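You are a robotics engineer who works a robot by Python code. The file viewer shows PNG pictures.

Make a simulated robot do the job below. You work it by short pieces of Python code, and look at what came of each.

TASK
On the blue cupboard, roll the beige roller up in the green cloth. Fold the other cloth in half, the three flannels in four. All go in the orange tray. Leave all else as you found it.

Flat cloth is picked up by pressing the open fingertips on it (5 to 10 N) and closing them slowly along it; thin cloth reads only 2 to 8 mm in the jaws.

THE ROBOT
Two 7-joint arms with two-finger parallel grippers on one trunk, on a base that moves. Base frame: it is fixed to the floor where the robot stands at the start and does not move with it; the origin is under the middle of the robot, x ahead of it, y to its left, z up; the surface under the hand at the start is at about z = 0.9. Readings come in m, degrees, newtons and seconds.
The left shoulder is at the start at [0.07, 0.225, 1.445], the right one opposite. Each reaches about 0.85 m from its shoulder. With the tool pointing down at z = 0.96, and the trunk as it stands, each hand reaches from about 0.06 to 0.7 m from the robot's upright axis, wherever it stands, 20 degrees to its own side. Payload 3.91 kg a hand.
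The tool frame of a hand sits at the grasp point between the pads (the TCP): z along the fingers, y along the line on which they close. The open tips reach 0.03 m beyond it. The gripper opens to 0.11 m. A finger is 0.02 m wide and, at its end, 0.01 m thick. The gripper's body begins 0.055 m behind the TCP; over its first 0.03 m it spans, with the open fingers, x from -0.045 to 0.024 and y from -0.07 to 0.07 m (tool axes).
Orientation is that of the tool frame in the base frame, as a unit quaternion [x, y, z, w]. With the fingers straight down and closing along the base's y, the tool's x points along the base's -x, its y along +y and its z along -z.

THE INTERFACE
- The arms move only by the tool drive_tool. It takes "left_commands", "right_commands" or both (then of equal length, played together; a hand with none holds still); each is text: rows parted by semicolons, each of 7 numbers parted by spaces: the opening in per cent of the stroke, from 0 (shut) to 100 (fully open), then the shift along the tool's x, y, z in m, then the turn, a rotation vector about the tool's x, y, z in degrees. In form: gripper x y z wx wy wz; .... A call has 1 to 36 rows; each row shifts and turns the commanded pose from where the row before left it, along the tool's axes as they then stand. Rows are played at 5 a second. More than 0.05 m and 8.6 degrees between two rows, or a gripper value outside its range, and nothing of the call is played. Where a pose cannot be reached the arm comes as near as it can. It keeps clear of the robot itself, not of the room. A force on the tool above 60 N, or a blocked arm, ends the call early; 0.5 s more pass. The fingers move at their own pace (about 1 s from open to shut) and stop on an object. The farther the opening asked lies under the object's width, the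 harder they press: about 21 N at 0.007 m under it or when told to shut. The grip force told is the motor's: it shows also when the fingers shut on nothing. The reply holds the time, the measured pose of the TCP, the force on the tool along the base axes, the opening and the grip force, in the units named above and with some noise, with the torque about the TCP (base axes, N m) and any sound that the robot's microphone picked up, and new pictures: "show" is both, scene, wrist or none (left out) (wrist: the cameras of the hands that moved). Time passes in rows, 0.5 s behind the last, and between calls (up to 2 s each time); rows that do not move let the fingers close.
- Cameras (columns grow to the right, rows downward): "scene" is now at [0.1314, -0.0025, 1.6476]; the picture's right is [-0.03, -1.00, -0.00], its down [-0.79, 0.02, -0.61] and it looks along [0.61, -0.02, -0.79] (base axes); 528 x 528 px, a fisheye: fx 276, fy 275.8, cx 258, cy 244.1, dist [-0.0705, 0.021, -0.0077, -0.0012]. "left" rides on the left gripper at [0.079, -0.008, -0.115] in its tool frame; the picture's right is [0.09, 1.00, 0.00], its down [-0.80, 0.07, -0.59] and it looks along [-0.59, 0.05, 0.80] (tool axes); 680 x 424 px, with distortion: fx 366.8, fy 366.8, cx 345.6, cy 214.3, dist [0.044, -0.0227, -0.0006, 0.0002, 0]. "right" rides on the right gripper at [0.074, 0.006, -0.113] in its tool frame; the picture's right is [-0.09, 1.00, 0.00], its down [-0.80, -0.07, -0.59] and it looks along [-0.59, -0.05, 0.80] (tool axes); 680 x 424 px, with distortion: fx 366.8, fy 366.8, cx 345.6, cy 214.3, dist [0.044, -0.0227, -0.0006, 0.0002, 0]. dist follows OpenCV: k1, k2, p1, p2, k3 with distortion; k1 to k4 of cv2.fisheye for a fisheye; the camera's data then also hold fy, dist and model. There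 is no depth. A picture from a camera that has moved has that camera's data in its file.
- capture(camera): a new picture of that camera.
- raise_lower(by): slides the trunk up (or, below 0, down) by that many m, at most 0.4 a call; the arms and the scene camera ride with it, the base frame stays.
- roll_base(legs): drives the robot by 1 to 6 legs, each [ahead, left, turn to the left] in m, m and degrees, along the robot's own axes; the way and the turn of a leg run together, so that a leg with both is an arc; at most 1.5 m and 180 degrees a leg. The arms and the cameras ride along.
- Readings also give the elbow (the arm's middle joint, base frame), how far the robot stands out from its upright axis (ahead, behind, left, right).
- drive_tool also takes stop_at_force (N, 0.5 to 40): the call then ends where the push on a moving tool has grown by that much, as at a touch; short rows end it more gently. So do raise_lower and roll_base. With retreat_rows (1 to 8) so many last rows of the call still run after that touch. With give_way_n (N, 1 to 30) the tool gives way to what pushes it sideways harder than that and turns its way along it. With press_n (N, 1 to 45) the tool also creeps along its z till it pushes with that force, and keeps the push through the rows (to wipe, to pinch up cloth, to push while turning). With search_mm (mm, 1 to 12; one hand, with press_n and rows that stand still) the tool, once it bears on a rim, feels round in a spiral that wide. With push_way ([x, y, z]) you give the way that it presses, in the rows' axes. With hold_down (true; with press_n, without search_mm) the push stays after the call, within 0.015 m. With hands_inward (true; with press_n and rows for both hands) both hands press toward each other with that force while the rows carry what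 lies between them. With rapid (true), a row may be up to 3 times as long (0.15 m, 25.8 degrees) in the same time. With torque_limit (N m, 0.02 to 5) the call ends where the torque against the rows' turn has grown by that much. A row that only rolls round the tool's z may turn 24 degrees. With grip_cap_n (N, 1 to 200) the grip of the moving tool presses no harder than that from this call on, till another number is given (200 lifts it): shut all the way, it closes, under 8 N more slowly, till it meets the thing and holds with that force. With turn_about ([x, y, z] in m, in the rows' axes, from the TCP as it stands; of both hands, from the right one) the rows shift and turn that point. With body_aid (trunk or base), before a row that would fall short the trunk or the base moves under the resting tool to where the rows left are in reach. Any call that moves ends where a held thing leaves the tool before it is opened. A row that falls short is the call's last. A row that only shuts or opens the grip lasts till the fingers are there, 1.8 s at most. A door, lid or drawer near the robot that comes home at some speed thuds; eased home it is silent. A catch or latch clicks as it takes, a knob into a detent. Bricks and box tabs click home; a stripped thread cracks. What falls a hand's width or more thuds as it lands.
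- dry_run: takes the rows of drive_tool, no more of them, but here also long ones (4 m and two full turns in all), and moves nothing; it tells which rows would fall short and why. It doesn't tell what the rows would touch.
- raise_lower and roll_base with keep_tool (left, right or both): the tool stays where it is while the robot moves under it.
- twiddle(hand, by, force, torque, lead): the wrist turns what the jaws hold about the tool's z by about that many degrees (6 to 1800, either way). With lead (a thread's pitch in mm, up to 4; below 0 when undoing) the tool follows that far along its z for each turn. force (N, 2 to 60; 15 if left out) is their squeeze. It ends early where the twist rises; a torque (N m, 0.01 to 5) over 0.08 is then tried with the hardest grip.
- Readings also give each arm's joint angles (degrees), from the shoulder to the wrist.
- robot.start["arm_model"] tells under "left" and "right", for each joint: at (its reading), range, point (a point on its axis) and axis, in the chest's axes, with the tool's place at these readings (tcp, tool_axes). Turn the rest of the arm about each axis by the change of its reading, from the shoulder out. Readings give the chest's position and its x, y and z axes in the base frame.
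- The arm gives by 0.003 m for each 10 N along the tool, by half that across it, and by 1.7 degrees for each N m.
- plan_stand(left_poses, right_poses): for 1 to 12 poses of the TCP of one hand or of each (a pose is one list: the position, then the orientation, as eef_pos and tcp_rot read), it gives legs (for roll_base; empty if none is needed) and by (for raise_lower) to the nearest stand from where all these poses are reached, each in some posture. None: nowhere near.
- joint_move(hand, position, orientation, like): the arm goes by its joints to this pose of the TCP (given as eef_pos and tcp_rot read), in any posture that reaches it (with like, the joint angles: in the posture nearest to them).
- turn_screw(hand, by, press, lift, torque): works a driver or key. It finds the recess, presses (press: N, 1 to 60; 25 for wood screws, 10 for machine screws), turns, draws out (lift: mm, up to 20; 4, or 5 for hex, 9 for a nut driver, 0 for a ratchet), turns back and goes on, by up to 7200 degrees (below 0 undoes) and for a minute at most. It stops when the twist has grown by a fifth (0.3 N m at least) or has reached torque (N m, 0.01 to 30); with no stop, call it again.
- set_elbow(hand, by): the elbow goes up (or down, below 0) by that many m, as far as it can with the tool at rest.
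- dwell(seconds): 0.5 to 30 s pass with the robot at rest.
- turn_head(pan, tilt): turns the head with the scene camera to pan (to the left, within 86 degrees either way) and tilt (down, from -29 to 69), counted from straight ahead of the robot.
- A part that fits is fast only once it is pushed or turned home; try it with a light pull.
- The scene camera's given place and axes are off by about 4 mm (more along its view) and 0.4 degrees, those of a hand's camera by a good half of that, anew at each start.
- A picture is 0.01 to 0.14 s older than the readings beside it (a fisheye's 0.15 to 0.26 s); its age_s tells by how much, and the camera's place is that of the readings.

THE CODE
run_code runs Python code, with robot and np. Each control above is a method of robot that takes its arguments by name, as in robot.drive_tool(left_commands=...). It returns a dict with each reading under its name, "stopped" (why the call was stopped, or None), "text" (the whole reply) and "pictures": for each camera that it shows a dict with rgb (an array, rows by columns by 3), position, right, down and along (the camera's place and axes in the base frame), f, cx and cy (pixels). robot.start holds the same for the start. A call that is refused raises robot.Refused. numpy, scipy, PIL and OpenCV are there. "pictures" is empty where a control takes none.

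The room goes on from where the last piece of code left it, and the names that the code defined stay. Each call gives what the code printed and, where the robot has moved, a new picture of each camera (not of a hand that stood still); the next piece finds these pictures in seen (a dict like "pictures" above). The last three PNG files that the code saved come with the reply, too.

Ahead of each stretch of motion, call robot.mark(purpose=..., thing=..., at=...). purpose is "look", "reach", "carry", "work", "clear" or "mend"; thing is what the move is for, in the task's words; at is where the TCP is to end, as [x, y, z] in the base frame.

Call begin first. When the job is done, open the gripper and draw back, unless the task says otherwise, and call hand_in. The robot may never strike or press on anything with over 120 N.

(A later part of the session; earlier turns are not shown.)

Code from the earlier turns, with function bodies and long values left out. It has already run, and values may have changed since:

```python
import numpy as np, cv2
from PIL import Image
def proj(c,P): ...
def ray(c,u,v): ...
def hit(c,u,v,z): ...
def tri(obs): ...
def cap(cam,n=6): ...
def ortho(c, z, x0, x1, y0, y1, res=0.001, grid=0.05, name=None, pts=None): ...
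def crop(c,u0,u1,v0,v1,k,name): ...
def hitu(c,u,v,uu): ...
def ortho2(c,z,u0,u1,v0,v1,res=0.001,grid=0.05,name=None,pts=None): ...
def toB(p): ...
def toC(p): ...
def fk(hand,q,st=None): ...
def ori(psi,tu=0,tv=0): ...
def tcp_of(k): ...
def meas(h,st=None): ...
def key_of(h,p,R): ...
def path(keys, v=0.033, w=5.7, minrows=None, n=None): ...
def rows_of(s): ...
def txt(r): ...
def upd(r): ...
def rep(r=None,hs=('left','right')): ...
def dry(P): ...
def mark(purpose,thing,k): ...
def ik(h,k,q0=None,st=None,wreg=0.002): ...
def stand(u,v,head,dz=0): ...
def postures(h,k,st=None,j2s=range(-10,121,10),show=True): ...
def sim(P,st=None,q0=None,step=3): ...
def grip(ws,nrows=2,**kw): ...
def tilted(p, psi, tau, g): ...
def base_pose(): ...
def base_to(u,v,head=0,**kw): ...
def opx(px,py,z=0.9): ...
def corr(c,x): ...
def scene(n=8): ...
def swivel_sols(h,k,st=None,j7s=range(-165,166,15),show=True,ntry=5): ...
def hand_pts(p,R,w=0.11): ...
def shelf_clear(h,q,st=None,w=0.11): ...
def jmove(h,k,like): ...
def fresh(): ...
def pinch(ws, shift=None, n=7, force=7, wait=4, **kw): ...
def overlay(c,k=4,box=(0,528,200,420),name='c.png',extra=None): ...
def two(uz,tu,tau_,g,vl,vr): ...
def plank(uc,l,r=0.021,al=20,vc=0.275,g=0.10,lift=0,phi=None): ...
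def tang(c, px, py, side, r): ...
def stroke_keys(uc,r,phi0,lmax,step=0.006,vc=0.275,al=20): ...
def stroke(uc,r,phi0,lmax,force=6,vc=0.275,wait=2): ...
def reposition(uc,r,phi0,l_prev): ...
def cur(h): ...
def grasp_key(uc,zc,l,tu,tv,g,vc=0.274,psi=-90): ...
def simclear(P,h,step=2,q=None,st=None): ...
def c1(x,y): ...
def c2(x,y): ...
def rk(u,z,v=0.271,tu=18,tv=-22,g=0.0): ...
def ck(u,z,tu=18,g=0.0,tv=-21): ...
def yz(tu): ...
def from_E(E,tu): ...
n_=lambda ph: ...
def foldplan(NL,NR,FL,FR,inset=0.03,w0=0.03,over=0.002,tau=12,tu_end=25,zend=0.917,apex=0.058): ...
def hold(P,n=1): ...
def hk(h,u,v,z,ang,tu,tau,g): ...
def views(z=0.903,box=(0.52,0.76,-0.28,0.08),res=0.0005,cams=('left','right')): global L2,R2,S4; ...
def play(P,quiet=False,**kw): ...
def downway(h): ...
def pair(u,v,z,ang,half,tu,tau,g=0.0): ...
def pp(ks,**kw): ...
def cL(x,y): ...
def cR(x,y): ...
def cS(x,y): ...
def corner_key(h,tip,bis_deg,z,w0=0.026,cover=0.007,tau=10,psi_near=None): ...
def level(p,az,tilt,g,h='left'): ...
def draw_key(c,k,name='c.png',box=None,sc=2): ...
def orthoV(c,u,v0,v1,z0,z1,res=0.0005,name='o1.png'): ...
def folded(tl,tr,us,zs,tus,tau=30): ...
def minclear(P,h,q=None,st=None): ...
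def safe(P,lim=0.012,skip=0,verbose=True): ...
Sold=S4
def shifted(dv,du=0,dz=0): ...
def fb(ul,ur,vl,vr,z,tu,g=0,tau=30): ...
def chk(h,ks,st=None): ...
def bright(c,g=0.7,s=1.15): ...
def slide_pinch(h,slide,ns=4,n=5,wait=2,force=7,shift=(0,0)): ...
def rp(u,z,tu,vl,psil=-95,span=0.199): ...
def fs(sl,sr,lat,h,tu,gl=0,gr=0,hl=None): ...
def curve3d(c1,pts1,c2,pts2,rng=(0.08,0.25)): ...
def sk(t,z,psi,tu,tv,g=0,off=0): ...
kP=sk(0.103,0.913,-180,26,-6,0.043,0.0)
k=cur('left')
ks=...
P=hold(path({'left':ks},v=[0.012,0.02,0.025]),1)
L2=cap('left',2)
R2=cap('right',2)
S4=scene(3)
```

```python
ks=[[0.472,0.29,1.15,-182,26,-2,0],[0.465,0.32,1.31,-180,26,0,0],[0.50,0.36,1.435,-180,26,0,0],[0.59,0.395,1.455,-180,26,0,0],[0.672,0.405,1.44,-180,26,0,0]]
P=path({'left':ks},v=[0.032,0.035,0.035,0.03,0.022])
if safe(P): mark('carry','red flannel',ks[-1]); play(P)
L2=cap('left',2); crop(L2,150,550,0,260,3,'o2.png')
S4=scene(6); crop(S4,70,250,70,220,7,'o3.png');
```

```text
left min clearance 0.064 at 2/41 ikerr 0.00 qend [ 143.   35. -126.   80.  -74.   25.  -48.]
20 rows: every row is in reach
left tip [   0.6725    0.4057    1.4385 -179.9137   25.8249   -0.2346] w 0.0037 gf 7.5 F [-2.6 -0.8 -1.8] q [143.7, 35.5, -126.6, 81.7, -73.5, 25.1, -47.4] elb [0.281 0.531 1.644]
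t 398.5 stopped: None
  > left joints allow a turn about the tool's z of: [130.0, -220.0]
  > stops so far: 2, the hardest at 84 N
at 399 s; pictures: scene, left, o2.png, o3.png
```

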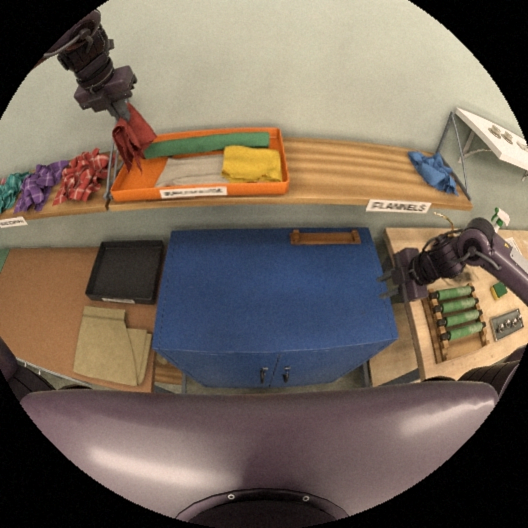

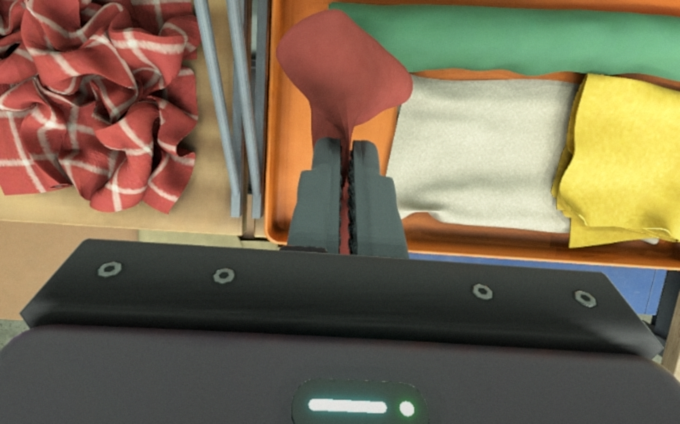

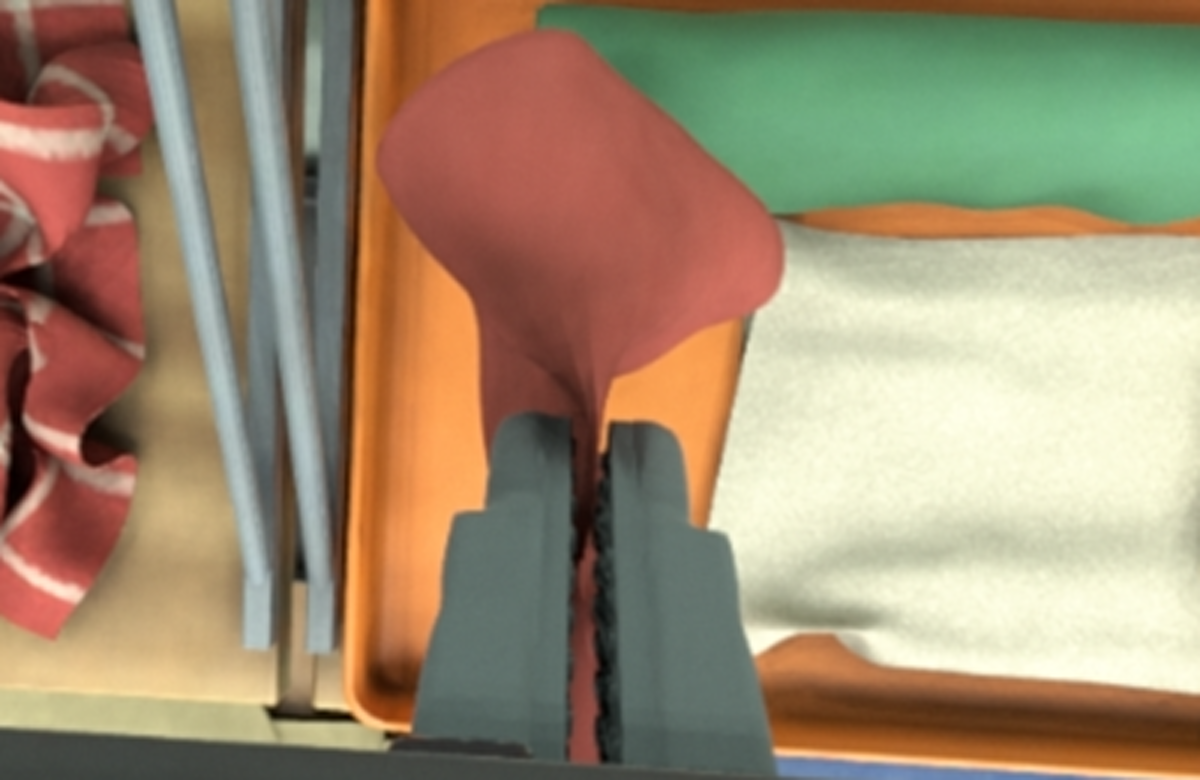

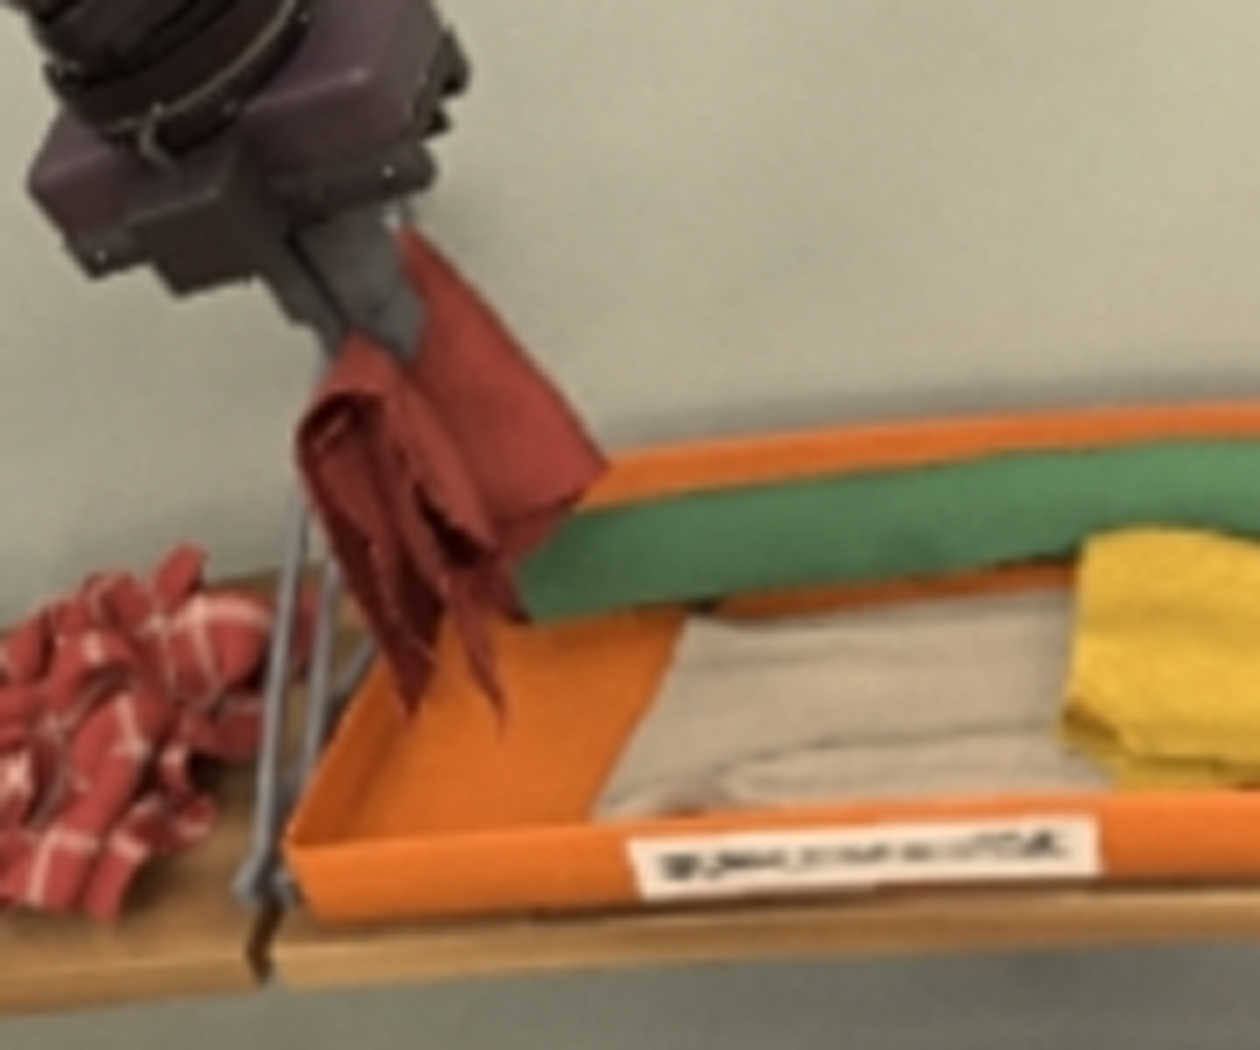

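```python
for n,(x,y),u in [('long near',(502,725),0.605),('L near',(410,718),0.605),('R outer near',(522,622),0.62),('R far',(610,465),0.72)]:
    print(n,[np.round(toC(hitu(S4,70+x/7,70+y/7,uu)),3).tolist() for uu in (u-0.012,u,u+0.012)])
ks=[[0.688,0.32,1.447,-180,26,0,0],[0.694,0.255,1.44,-180,26,0,0],[0.694,0.252,1.414,-180,26,0,0],[0.691,0.287,1.397,-180,26,-2,0],[0.687,0.33,1.374,-180,26,-5,0],[0.683,0.377,1.338,-180,26,-9,0],[0.681,0.411,1.303,-180,26,-12,0],[0.68,0.419,1.293,-180,26,-12,0]]
P=path({'left':ks},v=[0.028,0.018,0.01,0.014,0.016,0.018,0.016,0.01])
if safe(P): mark('carry','red flannel',ks[-1]); play(P)
views(1.284,(0.58,0.80,0.18,0.48),0.0004,('left',))
crop(S4,95,245,100,210,8,'o3.png');
```

```text
long near [[0.593, 0.355, 1.343], [0.605, 0.361, 1.334], [0.617, 0.368, 1.325]]
L near [[0.593, 0.383, 1.349], [0.605, 0.39, 1.34], [0.617, 0.397, 1.332]]
R outer near [[0.608, 0.346, 1.367], [0.62, 0.352, 1.359], [0.632, 0.358, 1.351]]
R far [[0.708, 0.349, 1.36], [0.72, 0.354, 1.353], [0.732, 0.359, 1.347]]
left min clearance 0.024 at 48/49 ikerr 0.00 qend [ 129.   51. -127.   91.  -55.   17.  -47.]
24 rows: every row is in reach
left tip [   0.6801    0.4194    1.2933 -180.1089   25.893   -11.6569] w 0.0037 gf 7.3 F [-1.7 -2.3  0.7] q [127.5, 52.3, -123.9, 91.5, -57.5, 15.0, -47.8] elb [0.284 0.597 1.557]
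t 404.1 stopped: None
  > left joints allow a turn about the tool's z of: [130.0, -230.0]
  > stops so far: 2, the hardest at 84 N
at 404 s; pictures: scene, left, o1.png, o3.png
```

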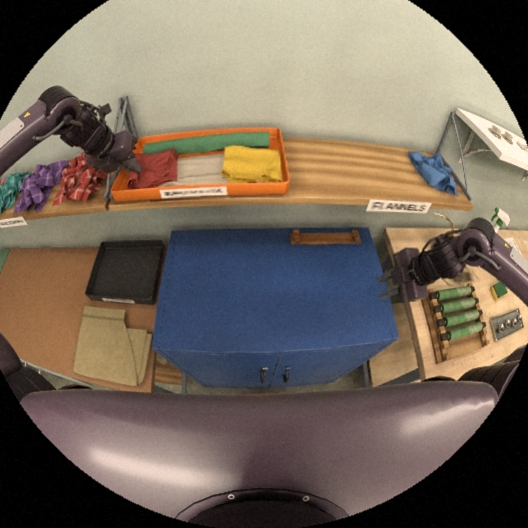

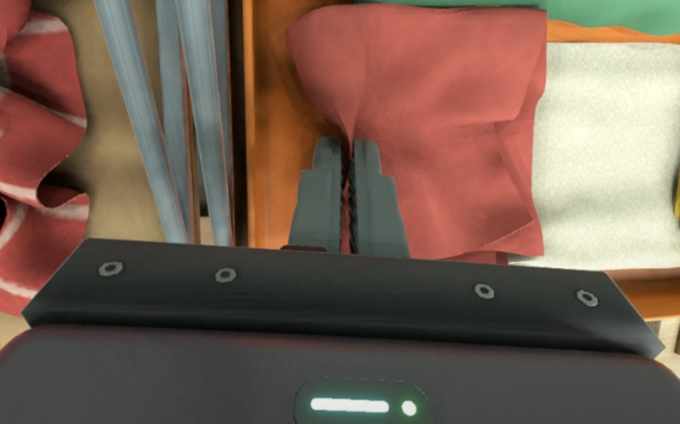

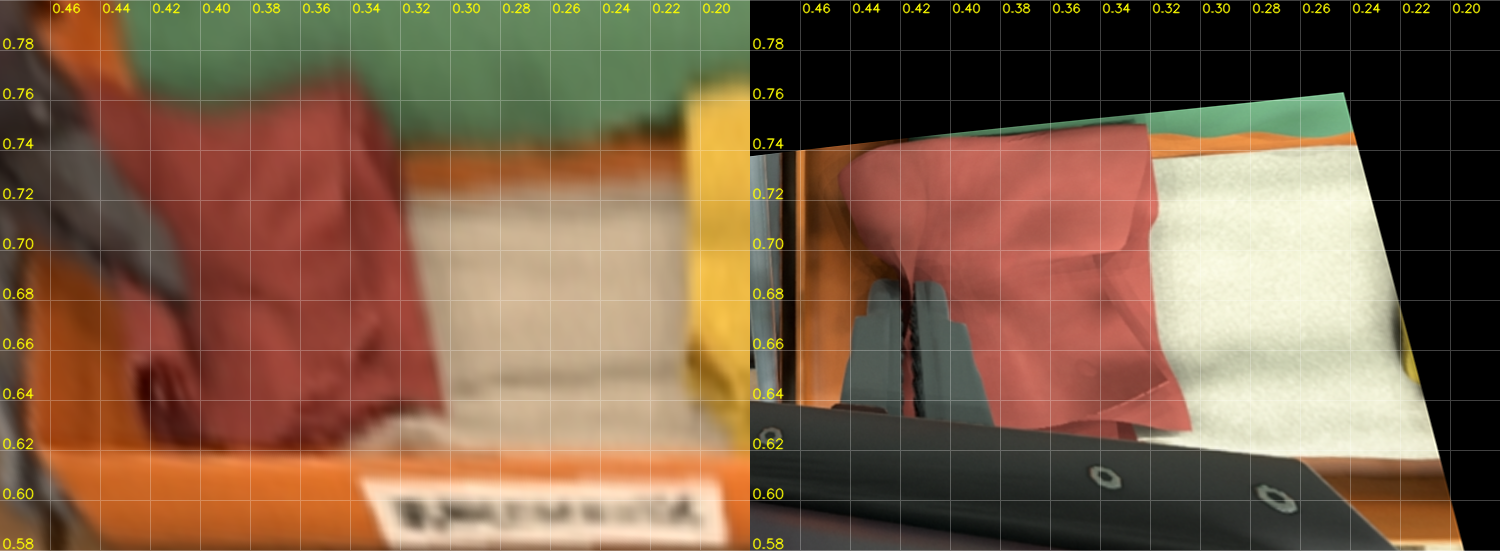

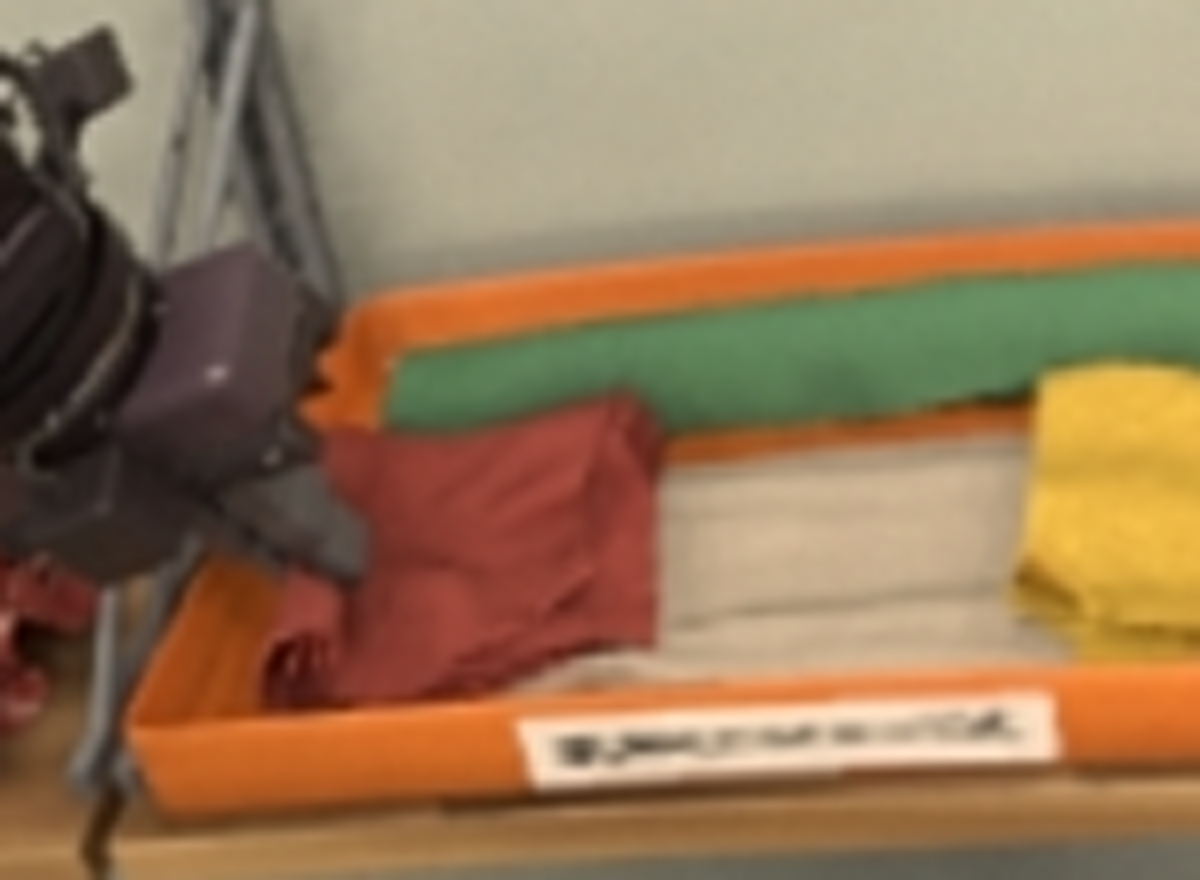

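```python
ks=[[0.675,0.420,1.291,-180,26,-12,0],[0.675,0.420,1.293,-180,26,-12,0.022],[0.668,0.424,1.322,-180,26,-10,0.026],[0.645,0.395,1.375,-180,22,-4,0.026],[0.615,0.35,1.40,-175,20,0,0.026]]
P=path({'left':ks},v=[0.01,0.01,0.016,0.025,0.025],minrows=[1.5,3,2,2,2])
if safe(P): mark('clear','red flannel',ks[-1]); play(P)
views(1.286,(0.58,0.80,0.18,0.48),0.0004,('left',))
crop(S4,95,245,100,210,8,'o3.png'); Image.fromarray(cv2.resize(L2['rgb'],None,fx=2,fy=2,interpolation=cv2.INTER_CUBIC)).save('o2.png')
```

```text
left min clearance 0.021 at 8/25 ikerr 0.00 qend [ 140.   36. -118.   93.  -79.   23.  -32.]
12 rows: every row is in reach
left tip [   0.6152    0.35      1.3992 -174.8496   20.2758   -0.2384] w 0.0257 gf 0.0 F [-1.1 -0.7 -1.9] q [144.2, 35.6, -123.4, 95.5, -74.9, 25.8, -29.8] elb [0.279 0.531 1.645]
t 408.3 stopped: None
  > left joints allow a turn about the tool's z of: [150.0, -200.0]
  > stops so far: 2, the hardest at 84 N
at 408 s; pictures: scene, left, o1.png, o3.png, o2.png
```

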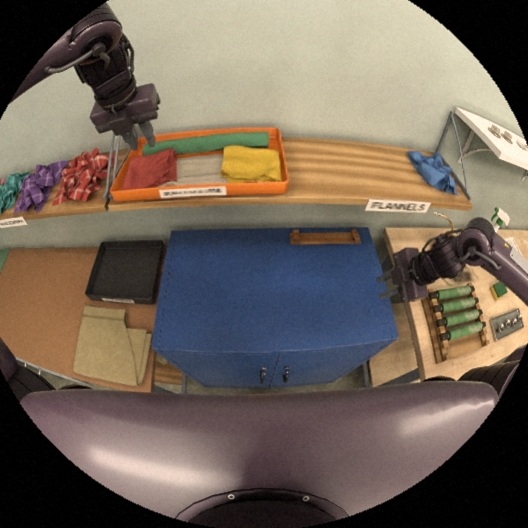

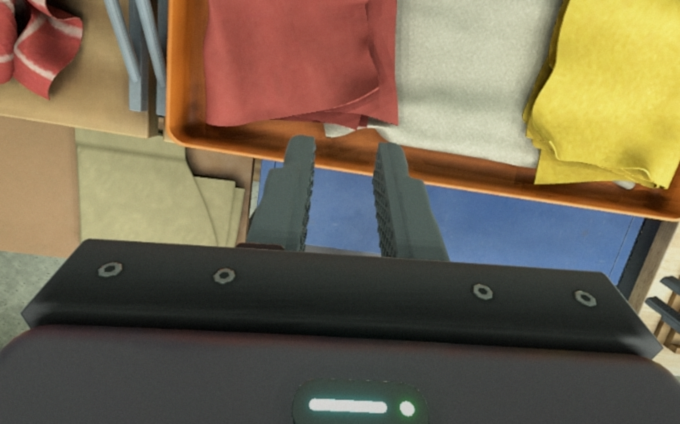

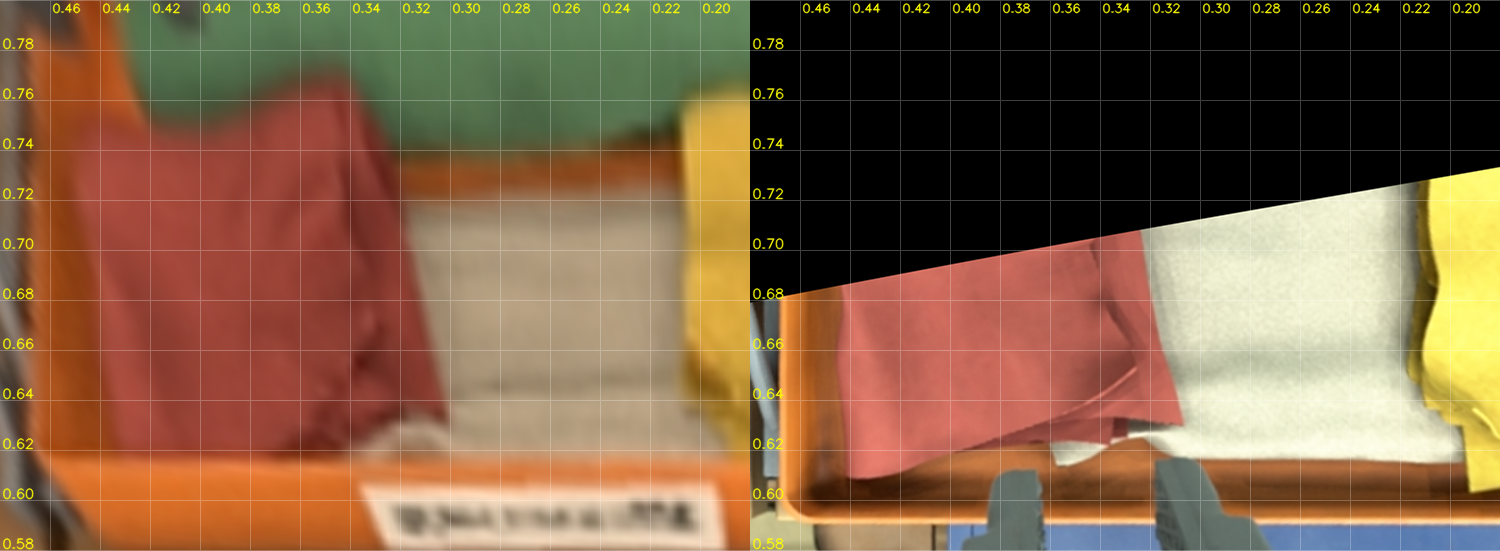

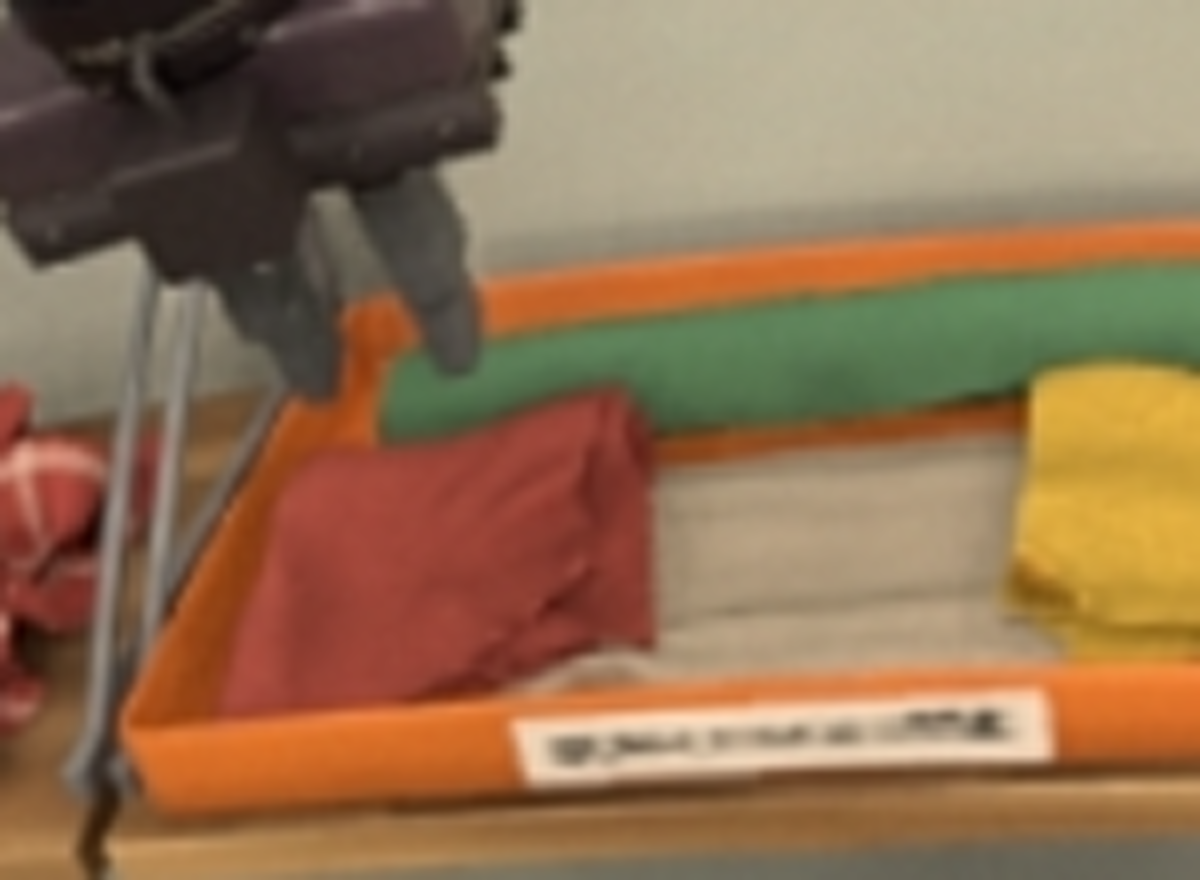

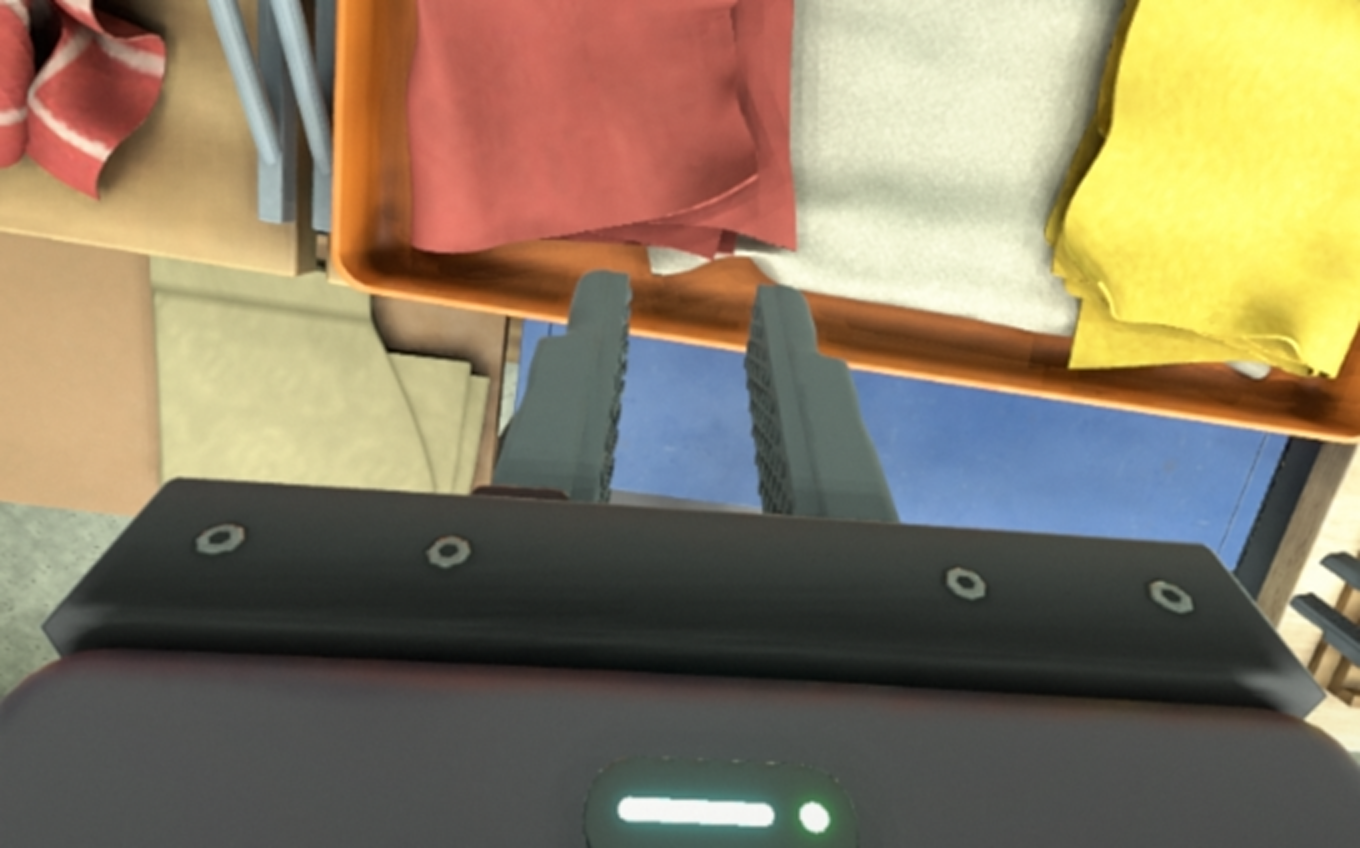

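```python
mark('reach','blue flannel',[0.60,-0.39,1.36,130,12,8,0.026])
base_to(0.053,-0.045,0)
S4=scene(16)
crop(S4,335,455,85,215,9,'o1.png')
Image.fromarray(ortho2(S4,1.273,0.56,0.86,-0.54,-0.24,0.0003,0.02)).save('o2.png')
```

```text
base [ 0.057 -0.047 -0.1  ] [0.6, 0.26, 0.46, 0.6]
left tip [   0.6175    0.1557    1.4    -175.081    20.2855   -0.0491] w 0.0257 gf 0.1 F [-1.5 -0.4 -0.5] q [144.2, 35.5, -123.3, 95.4, -75.0, 25.8, -29.8] elb [0.282 0.34  1.646]
right tip [ 0.4603 -0.3538  1.0998 94.753  14.1973 16.0018] w 0.0296 gf 0.1 F [ 1.5 -1.6 -4.8] q [103.5, 90.2, -118.4, 123.0, -56.9, -1.8, 25.4] elb [ 0.144 -0.571  1.441]
t 410.6 stopped: None
  > stops so far: 2, the hardest at 84 N
at 411 s; pictures: scene, right, left, o1.png, o2.png
```

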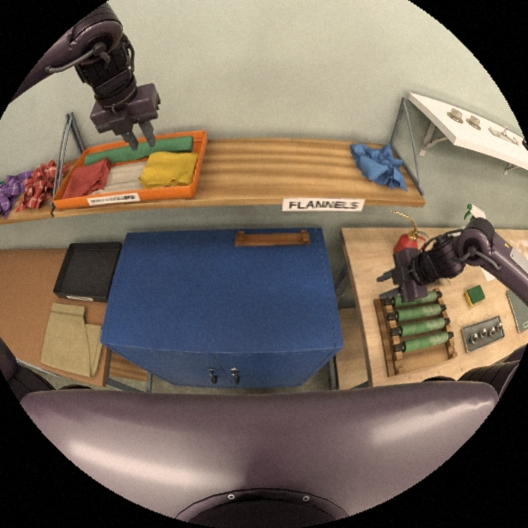

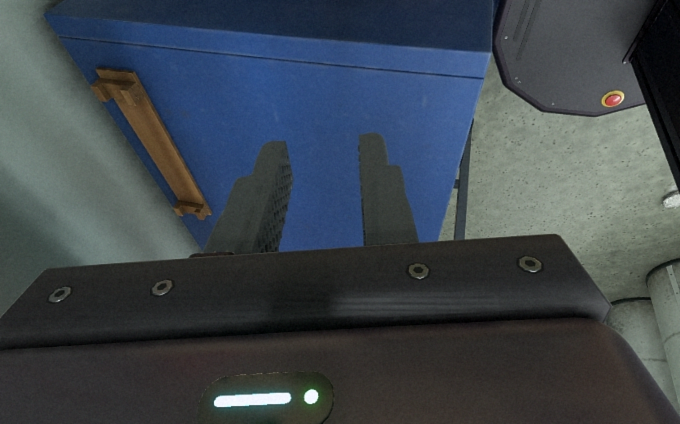

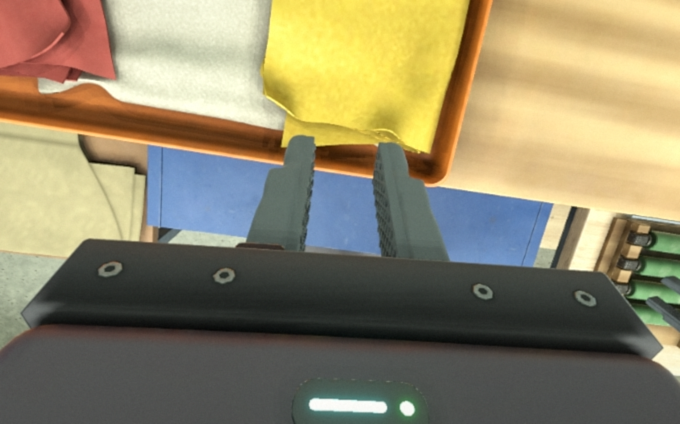

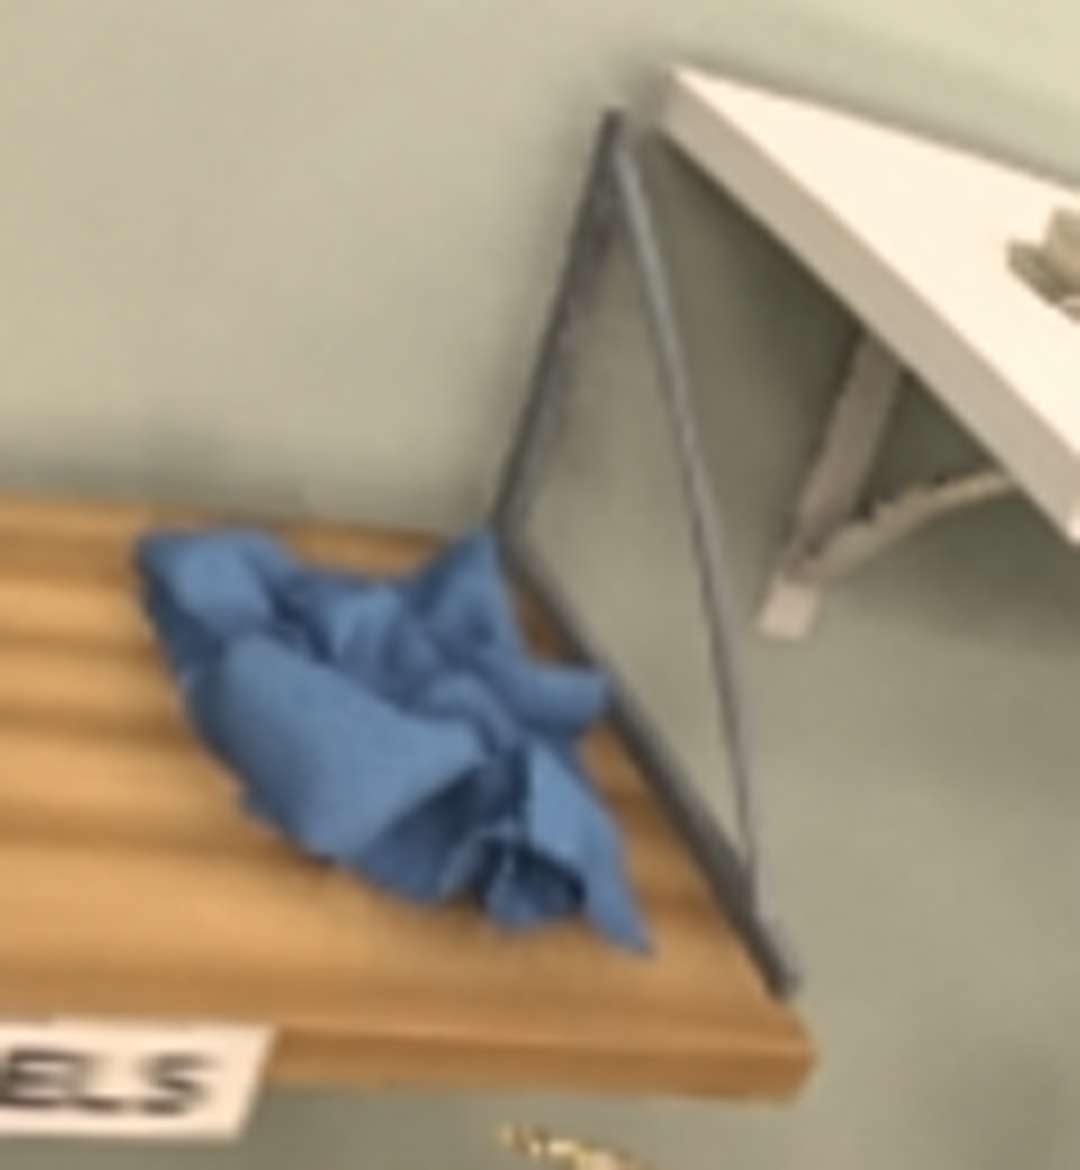

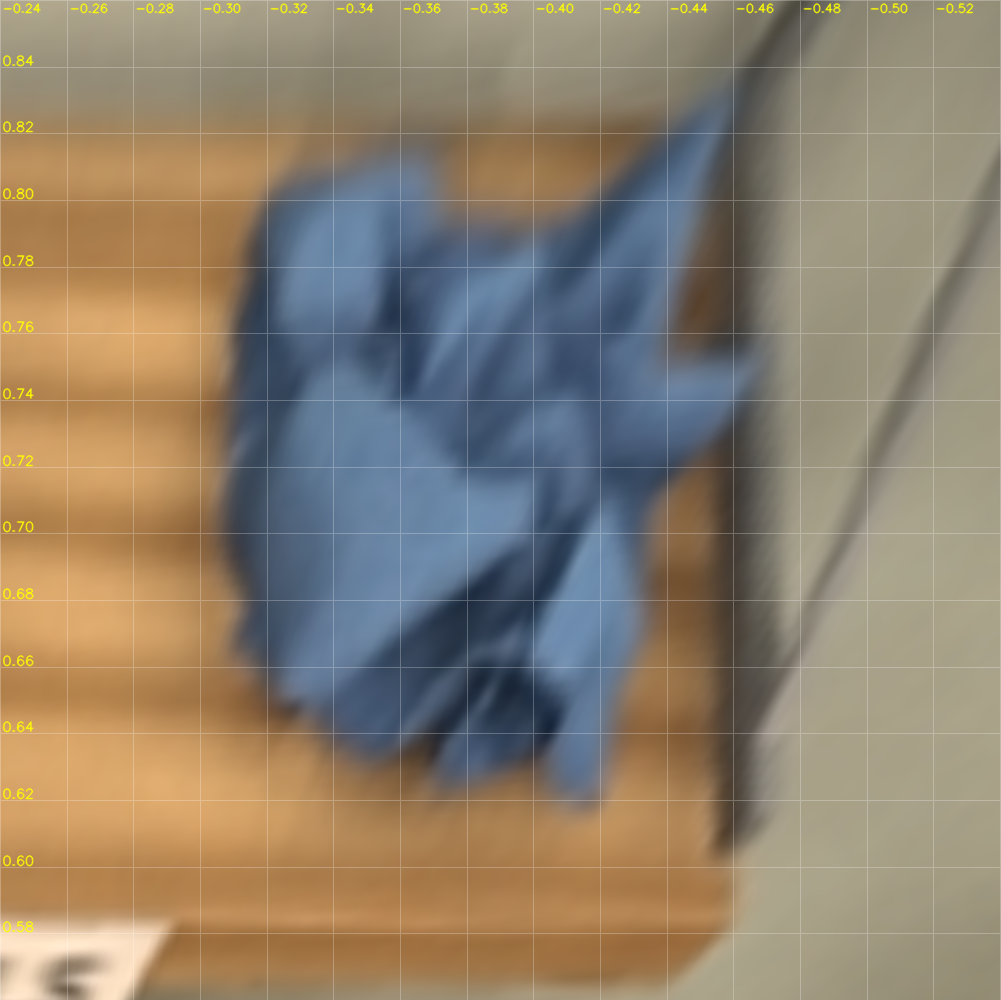

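```python
a=crop(Sold,400,528,85,215,7,'o1.png'); b=crop(S4,380,508,85,215,7,'o1.png'); Image.fromarray(np.hstack([a,b])).save('o1.png')
print(toC(Sold['position']),toC(S4['position']))
```

```text
[0.1846 0.0354 1.6432] [ 0.1859 -0.0543  1.6452]
at 411 s; pictures: o1.png
```

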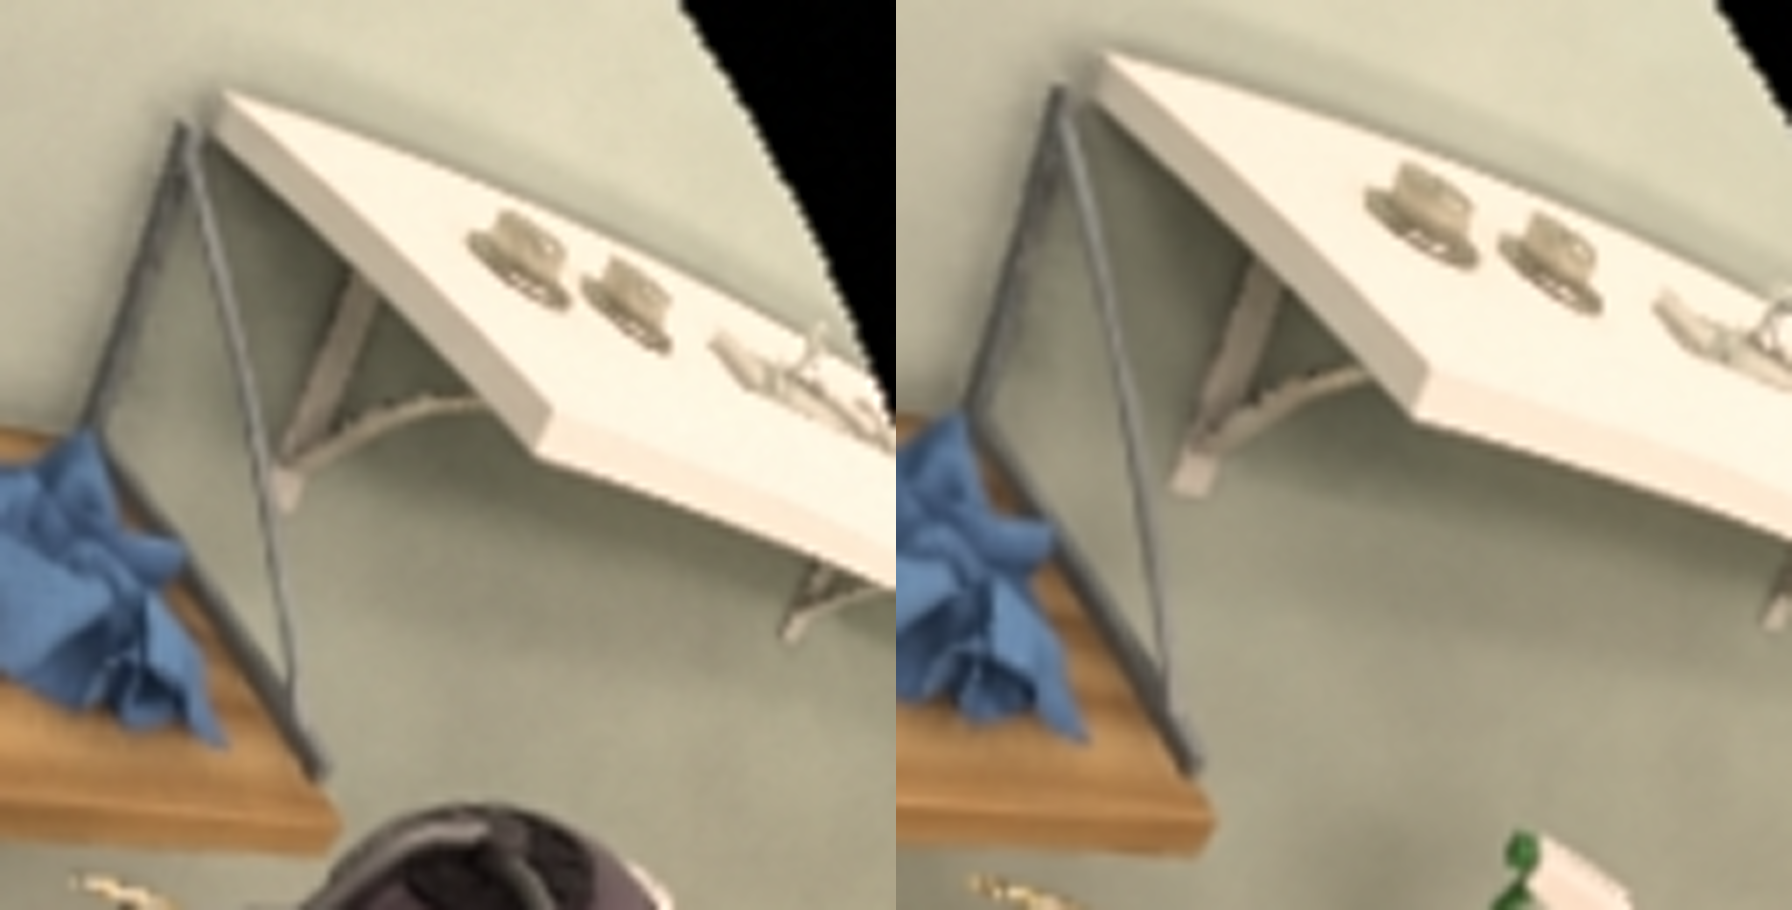

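```python
for n,(x1,y1),(x2,y2) in [('white front top',(553,410),(1427,370)),('white front bot',(535,455),(1413,414)),('white back top',(225,92),(1106,54)),('rod top',(185,130),(1062,95)),('rod foot',(293,700),(1165,690)),('blue tip',(228,745),(1088,738))]:
    P_,e=tri([(Sold,400+x1/7,85+y1/7),(S4,380+(x2-896)/7,85+y2/7)]); print(n,toC(P_).round(3),e)
print(toC(hitu(S4,380+(1106-896)/7,85+54/7,0.835)))
```

```text
white front top [ 0.597 -0.475  1.454] [array([0. , 0.3]), array([ 0. , -0.3])]
white front bot [ 0.605 -0.486  1.432] [array([ 0. , -0.2]), array([-0. ,  0.2])]
white back top [ 0.852 -0.495  1.449] [array([-0. ,  0.2]), array([-0. , -0.2])]
rod top [ 0.848 -0.476  1.426] [array([-0. ,  0.1]), array([-0. , -0.1])]
rod foot [ 0.643 -0.466  1.278] [array([0. , 0.1]), array([-0. , -0.1])]
blue tip [ 0.629 -0.43   1.264] [array([0., 0.]), array([-0., -0.])]
[ 0.835  -0.4837  1.453 ]
at 411 s; pictures: none, as the robot has not moved
```

```python
_sc0=shelf_clear
def segd(x,a,b):
    a=np.array(a);b=np.array(b); t=np.clip((x-a)@(b-a)/((b-a)@(b-a)),0,1); return np.linalg.norm(x-a-t*(b-a))
def side_clear(h,q,st=None,w=0.11):
    p,R,pts,ax=fk(h,q,st)
    H=hand_pts(p,R,w); H2=[p+R@np.array([x,y,z]) for x in(-0.045,-0.01,0.024) for y in(-0.07,-0.035,0,0.035,0.07) for z in(-0.055,-0.08,-0.1)]+[p+R@np.array([x,y,z]) for x in(0.05,0.075,0.1) for y in(-0.035,0.035) for z in(-0.1,-0.135)]
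    S=[(x,0.0) for x in list(H)+H2]+[(pts[3]+(pts[4]-pts[3])*t,0.045) for t in np.linspace(0,1,10)]+[(pts[4]+ax[4]*s,0.045) for s in(-0.025,0.025)]+[(pts[5]+ax[5]*s,0.045) for s in(-.025,.025)]+[(pts[6],0.047),(p-0.1*R[:,2],0.047),(p-0.14*R[:,2],0.047)]
    d=[]
    for x,r in S:
        d.append(np.linalg.norm([max(0.585-x[0],0),max(x[1]+0.474,0),max(1.425-x[2],x[2]-1.458,0)])-r)
        d.append(segd(x,(0.635,-0.463,1.278),(0.84,-0.468,1.43))-0.005-r)
        d.append(segd(x,(0.62,0.47,1.27),(0.84,0.47,1.43))-0.005-r)
    return min(d)
def shelf_clear(h,q,st=None,w=0.11): return min(_sc0(h,q,st,w),side_clear(h,q,st,w))
kl=[0.64,-0.19,1.365,-100,8,-28,0.028]; kr=[0.615,-0.385,1.36,172,33,3,0.028]
cl,cr=cur('left'),cur('right')
ks=[([0.62,0.04,1.40,-150,17,-8,0.026],[0.465,-0.355,1.22,120,18,12,0.028]),
    ([0.628,-0.08,1.39,-122,12,-19,0.027],[0.505,-0.365,1.335,150,27,6,0.028]),(kl,kr)]
P=pp(ks,v=0.038)
if safe(P,lim=0.02): play(P)
views(1.275,(0.57,0.83,-0.50,-0.24),0.0004,('left','right'))
Image.fromarray(cv2.resize(L2['rgb'],None,fx=2,fy=2,interpolation=cv2.INTER_CUBIC)).save('o2.png')
Image.fromarray(cv2.resize(bright(R2)['rgb'],None,fx=2,fy=2,interpolation=cv2.INTER_CUBIC)).save('o3.png')
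```

```text
left min clearance 0.093 at 30/31 ikerr 0.00 qend [114.  -0. -97.  57. -66.  31.  59.]
right min clearance 0.013 at 30/31 ikerr 0.01 qend [ 150.   65. -132.  107.  -68.    8.  -42.]
15 rows: every row is in reach
NOT SAFE - not played
at 411 s; pictures: scene, o1.png, o2.png, o3.png
```

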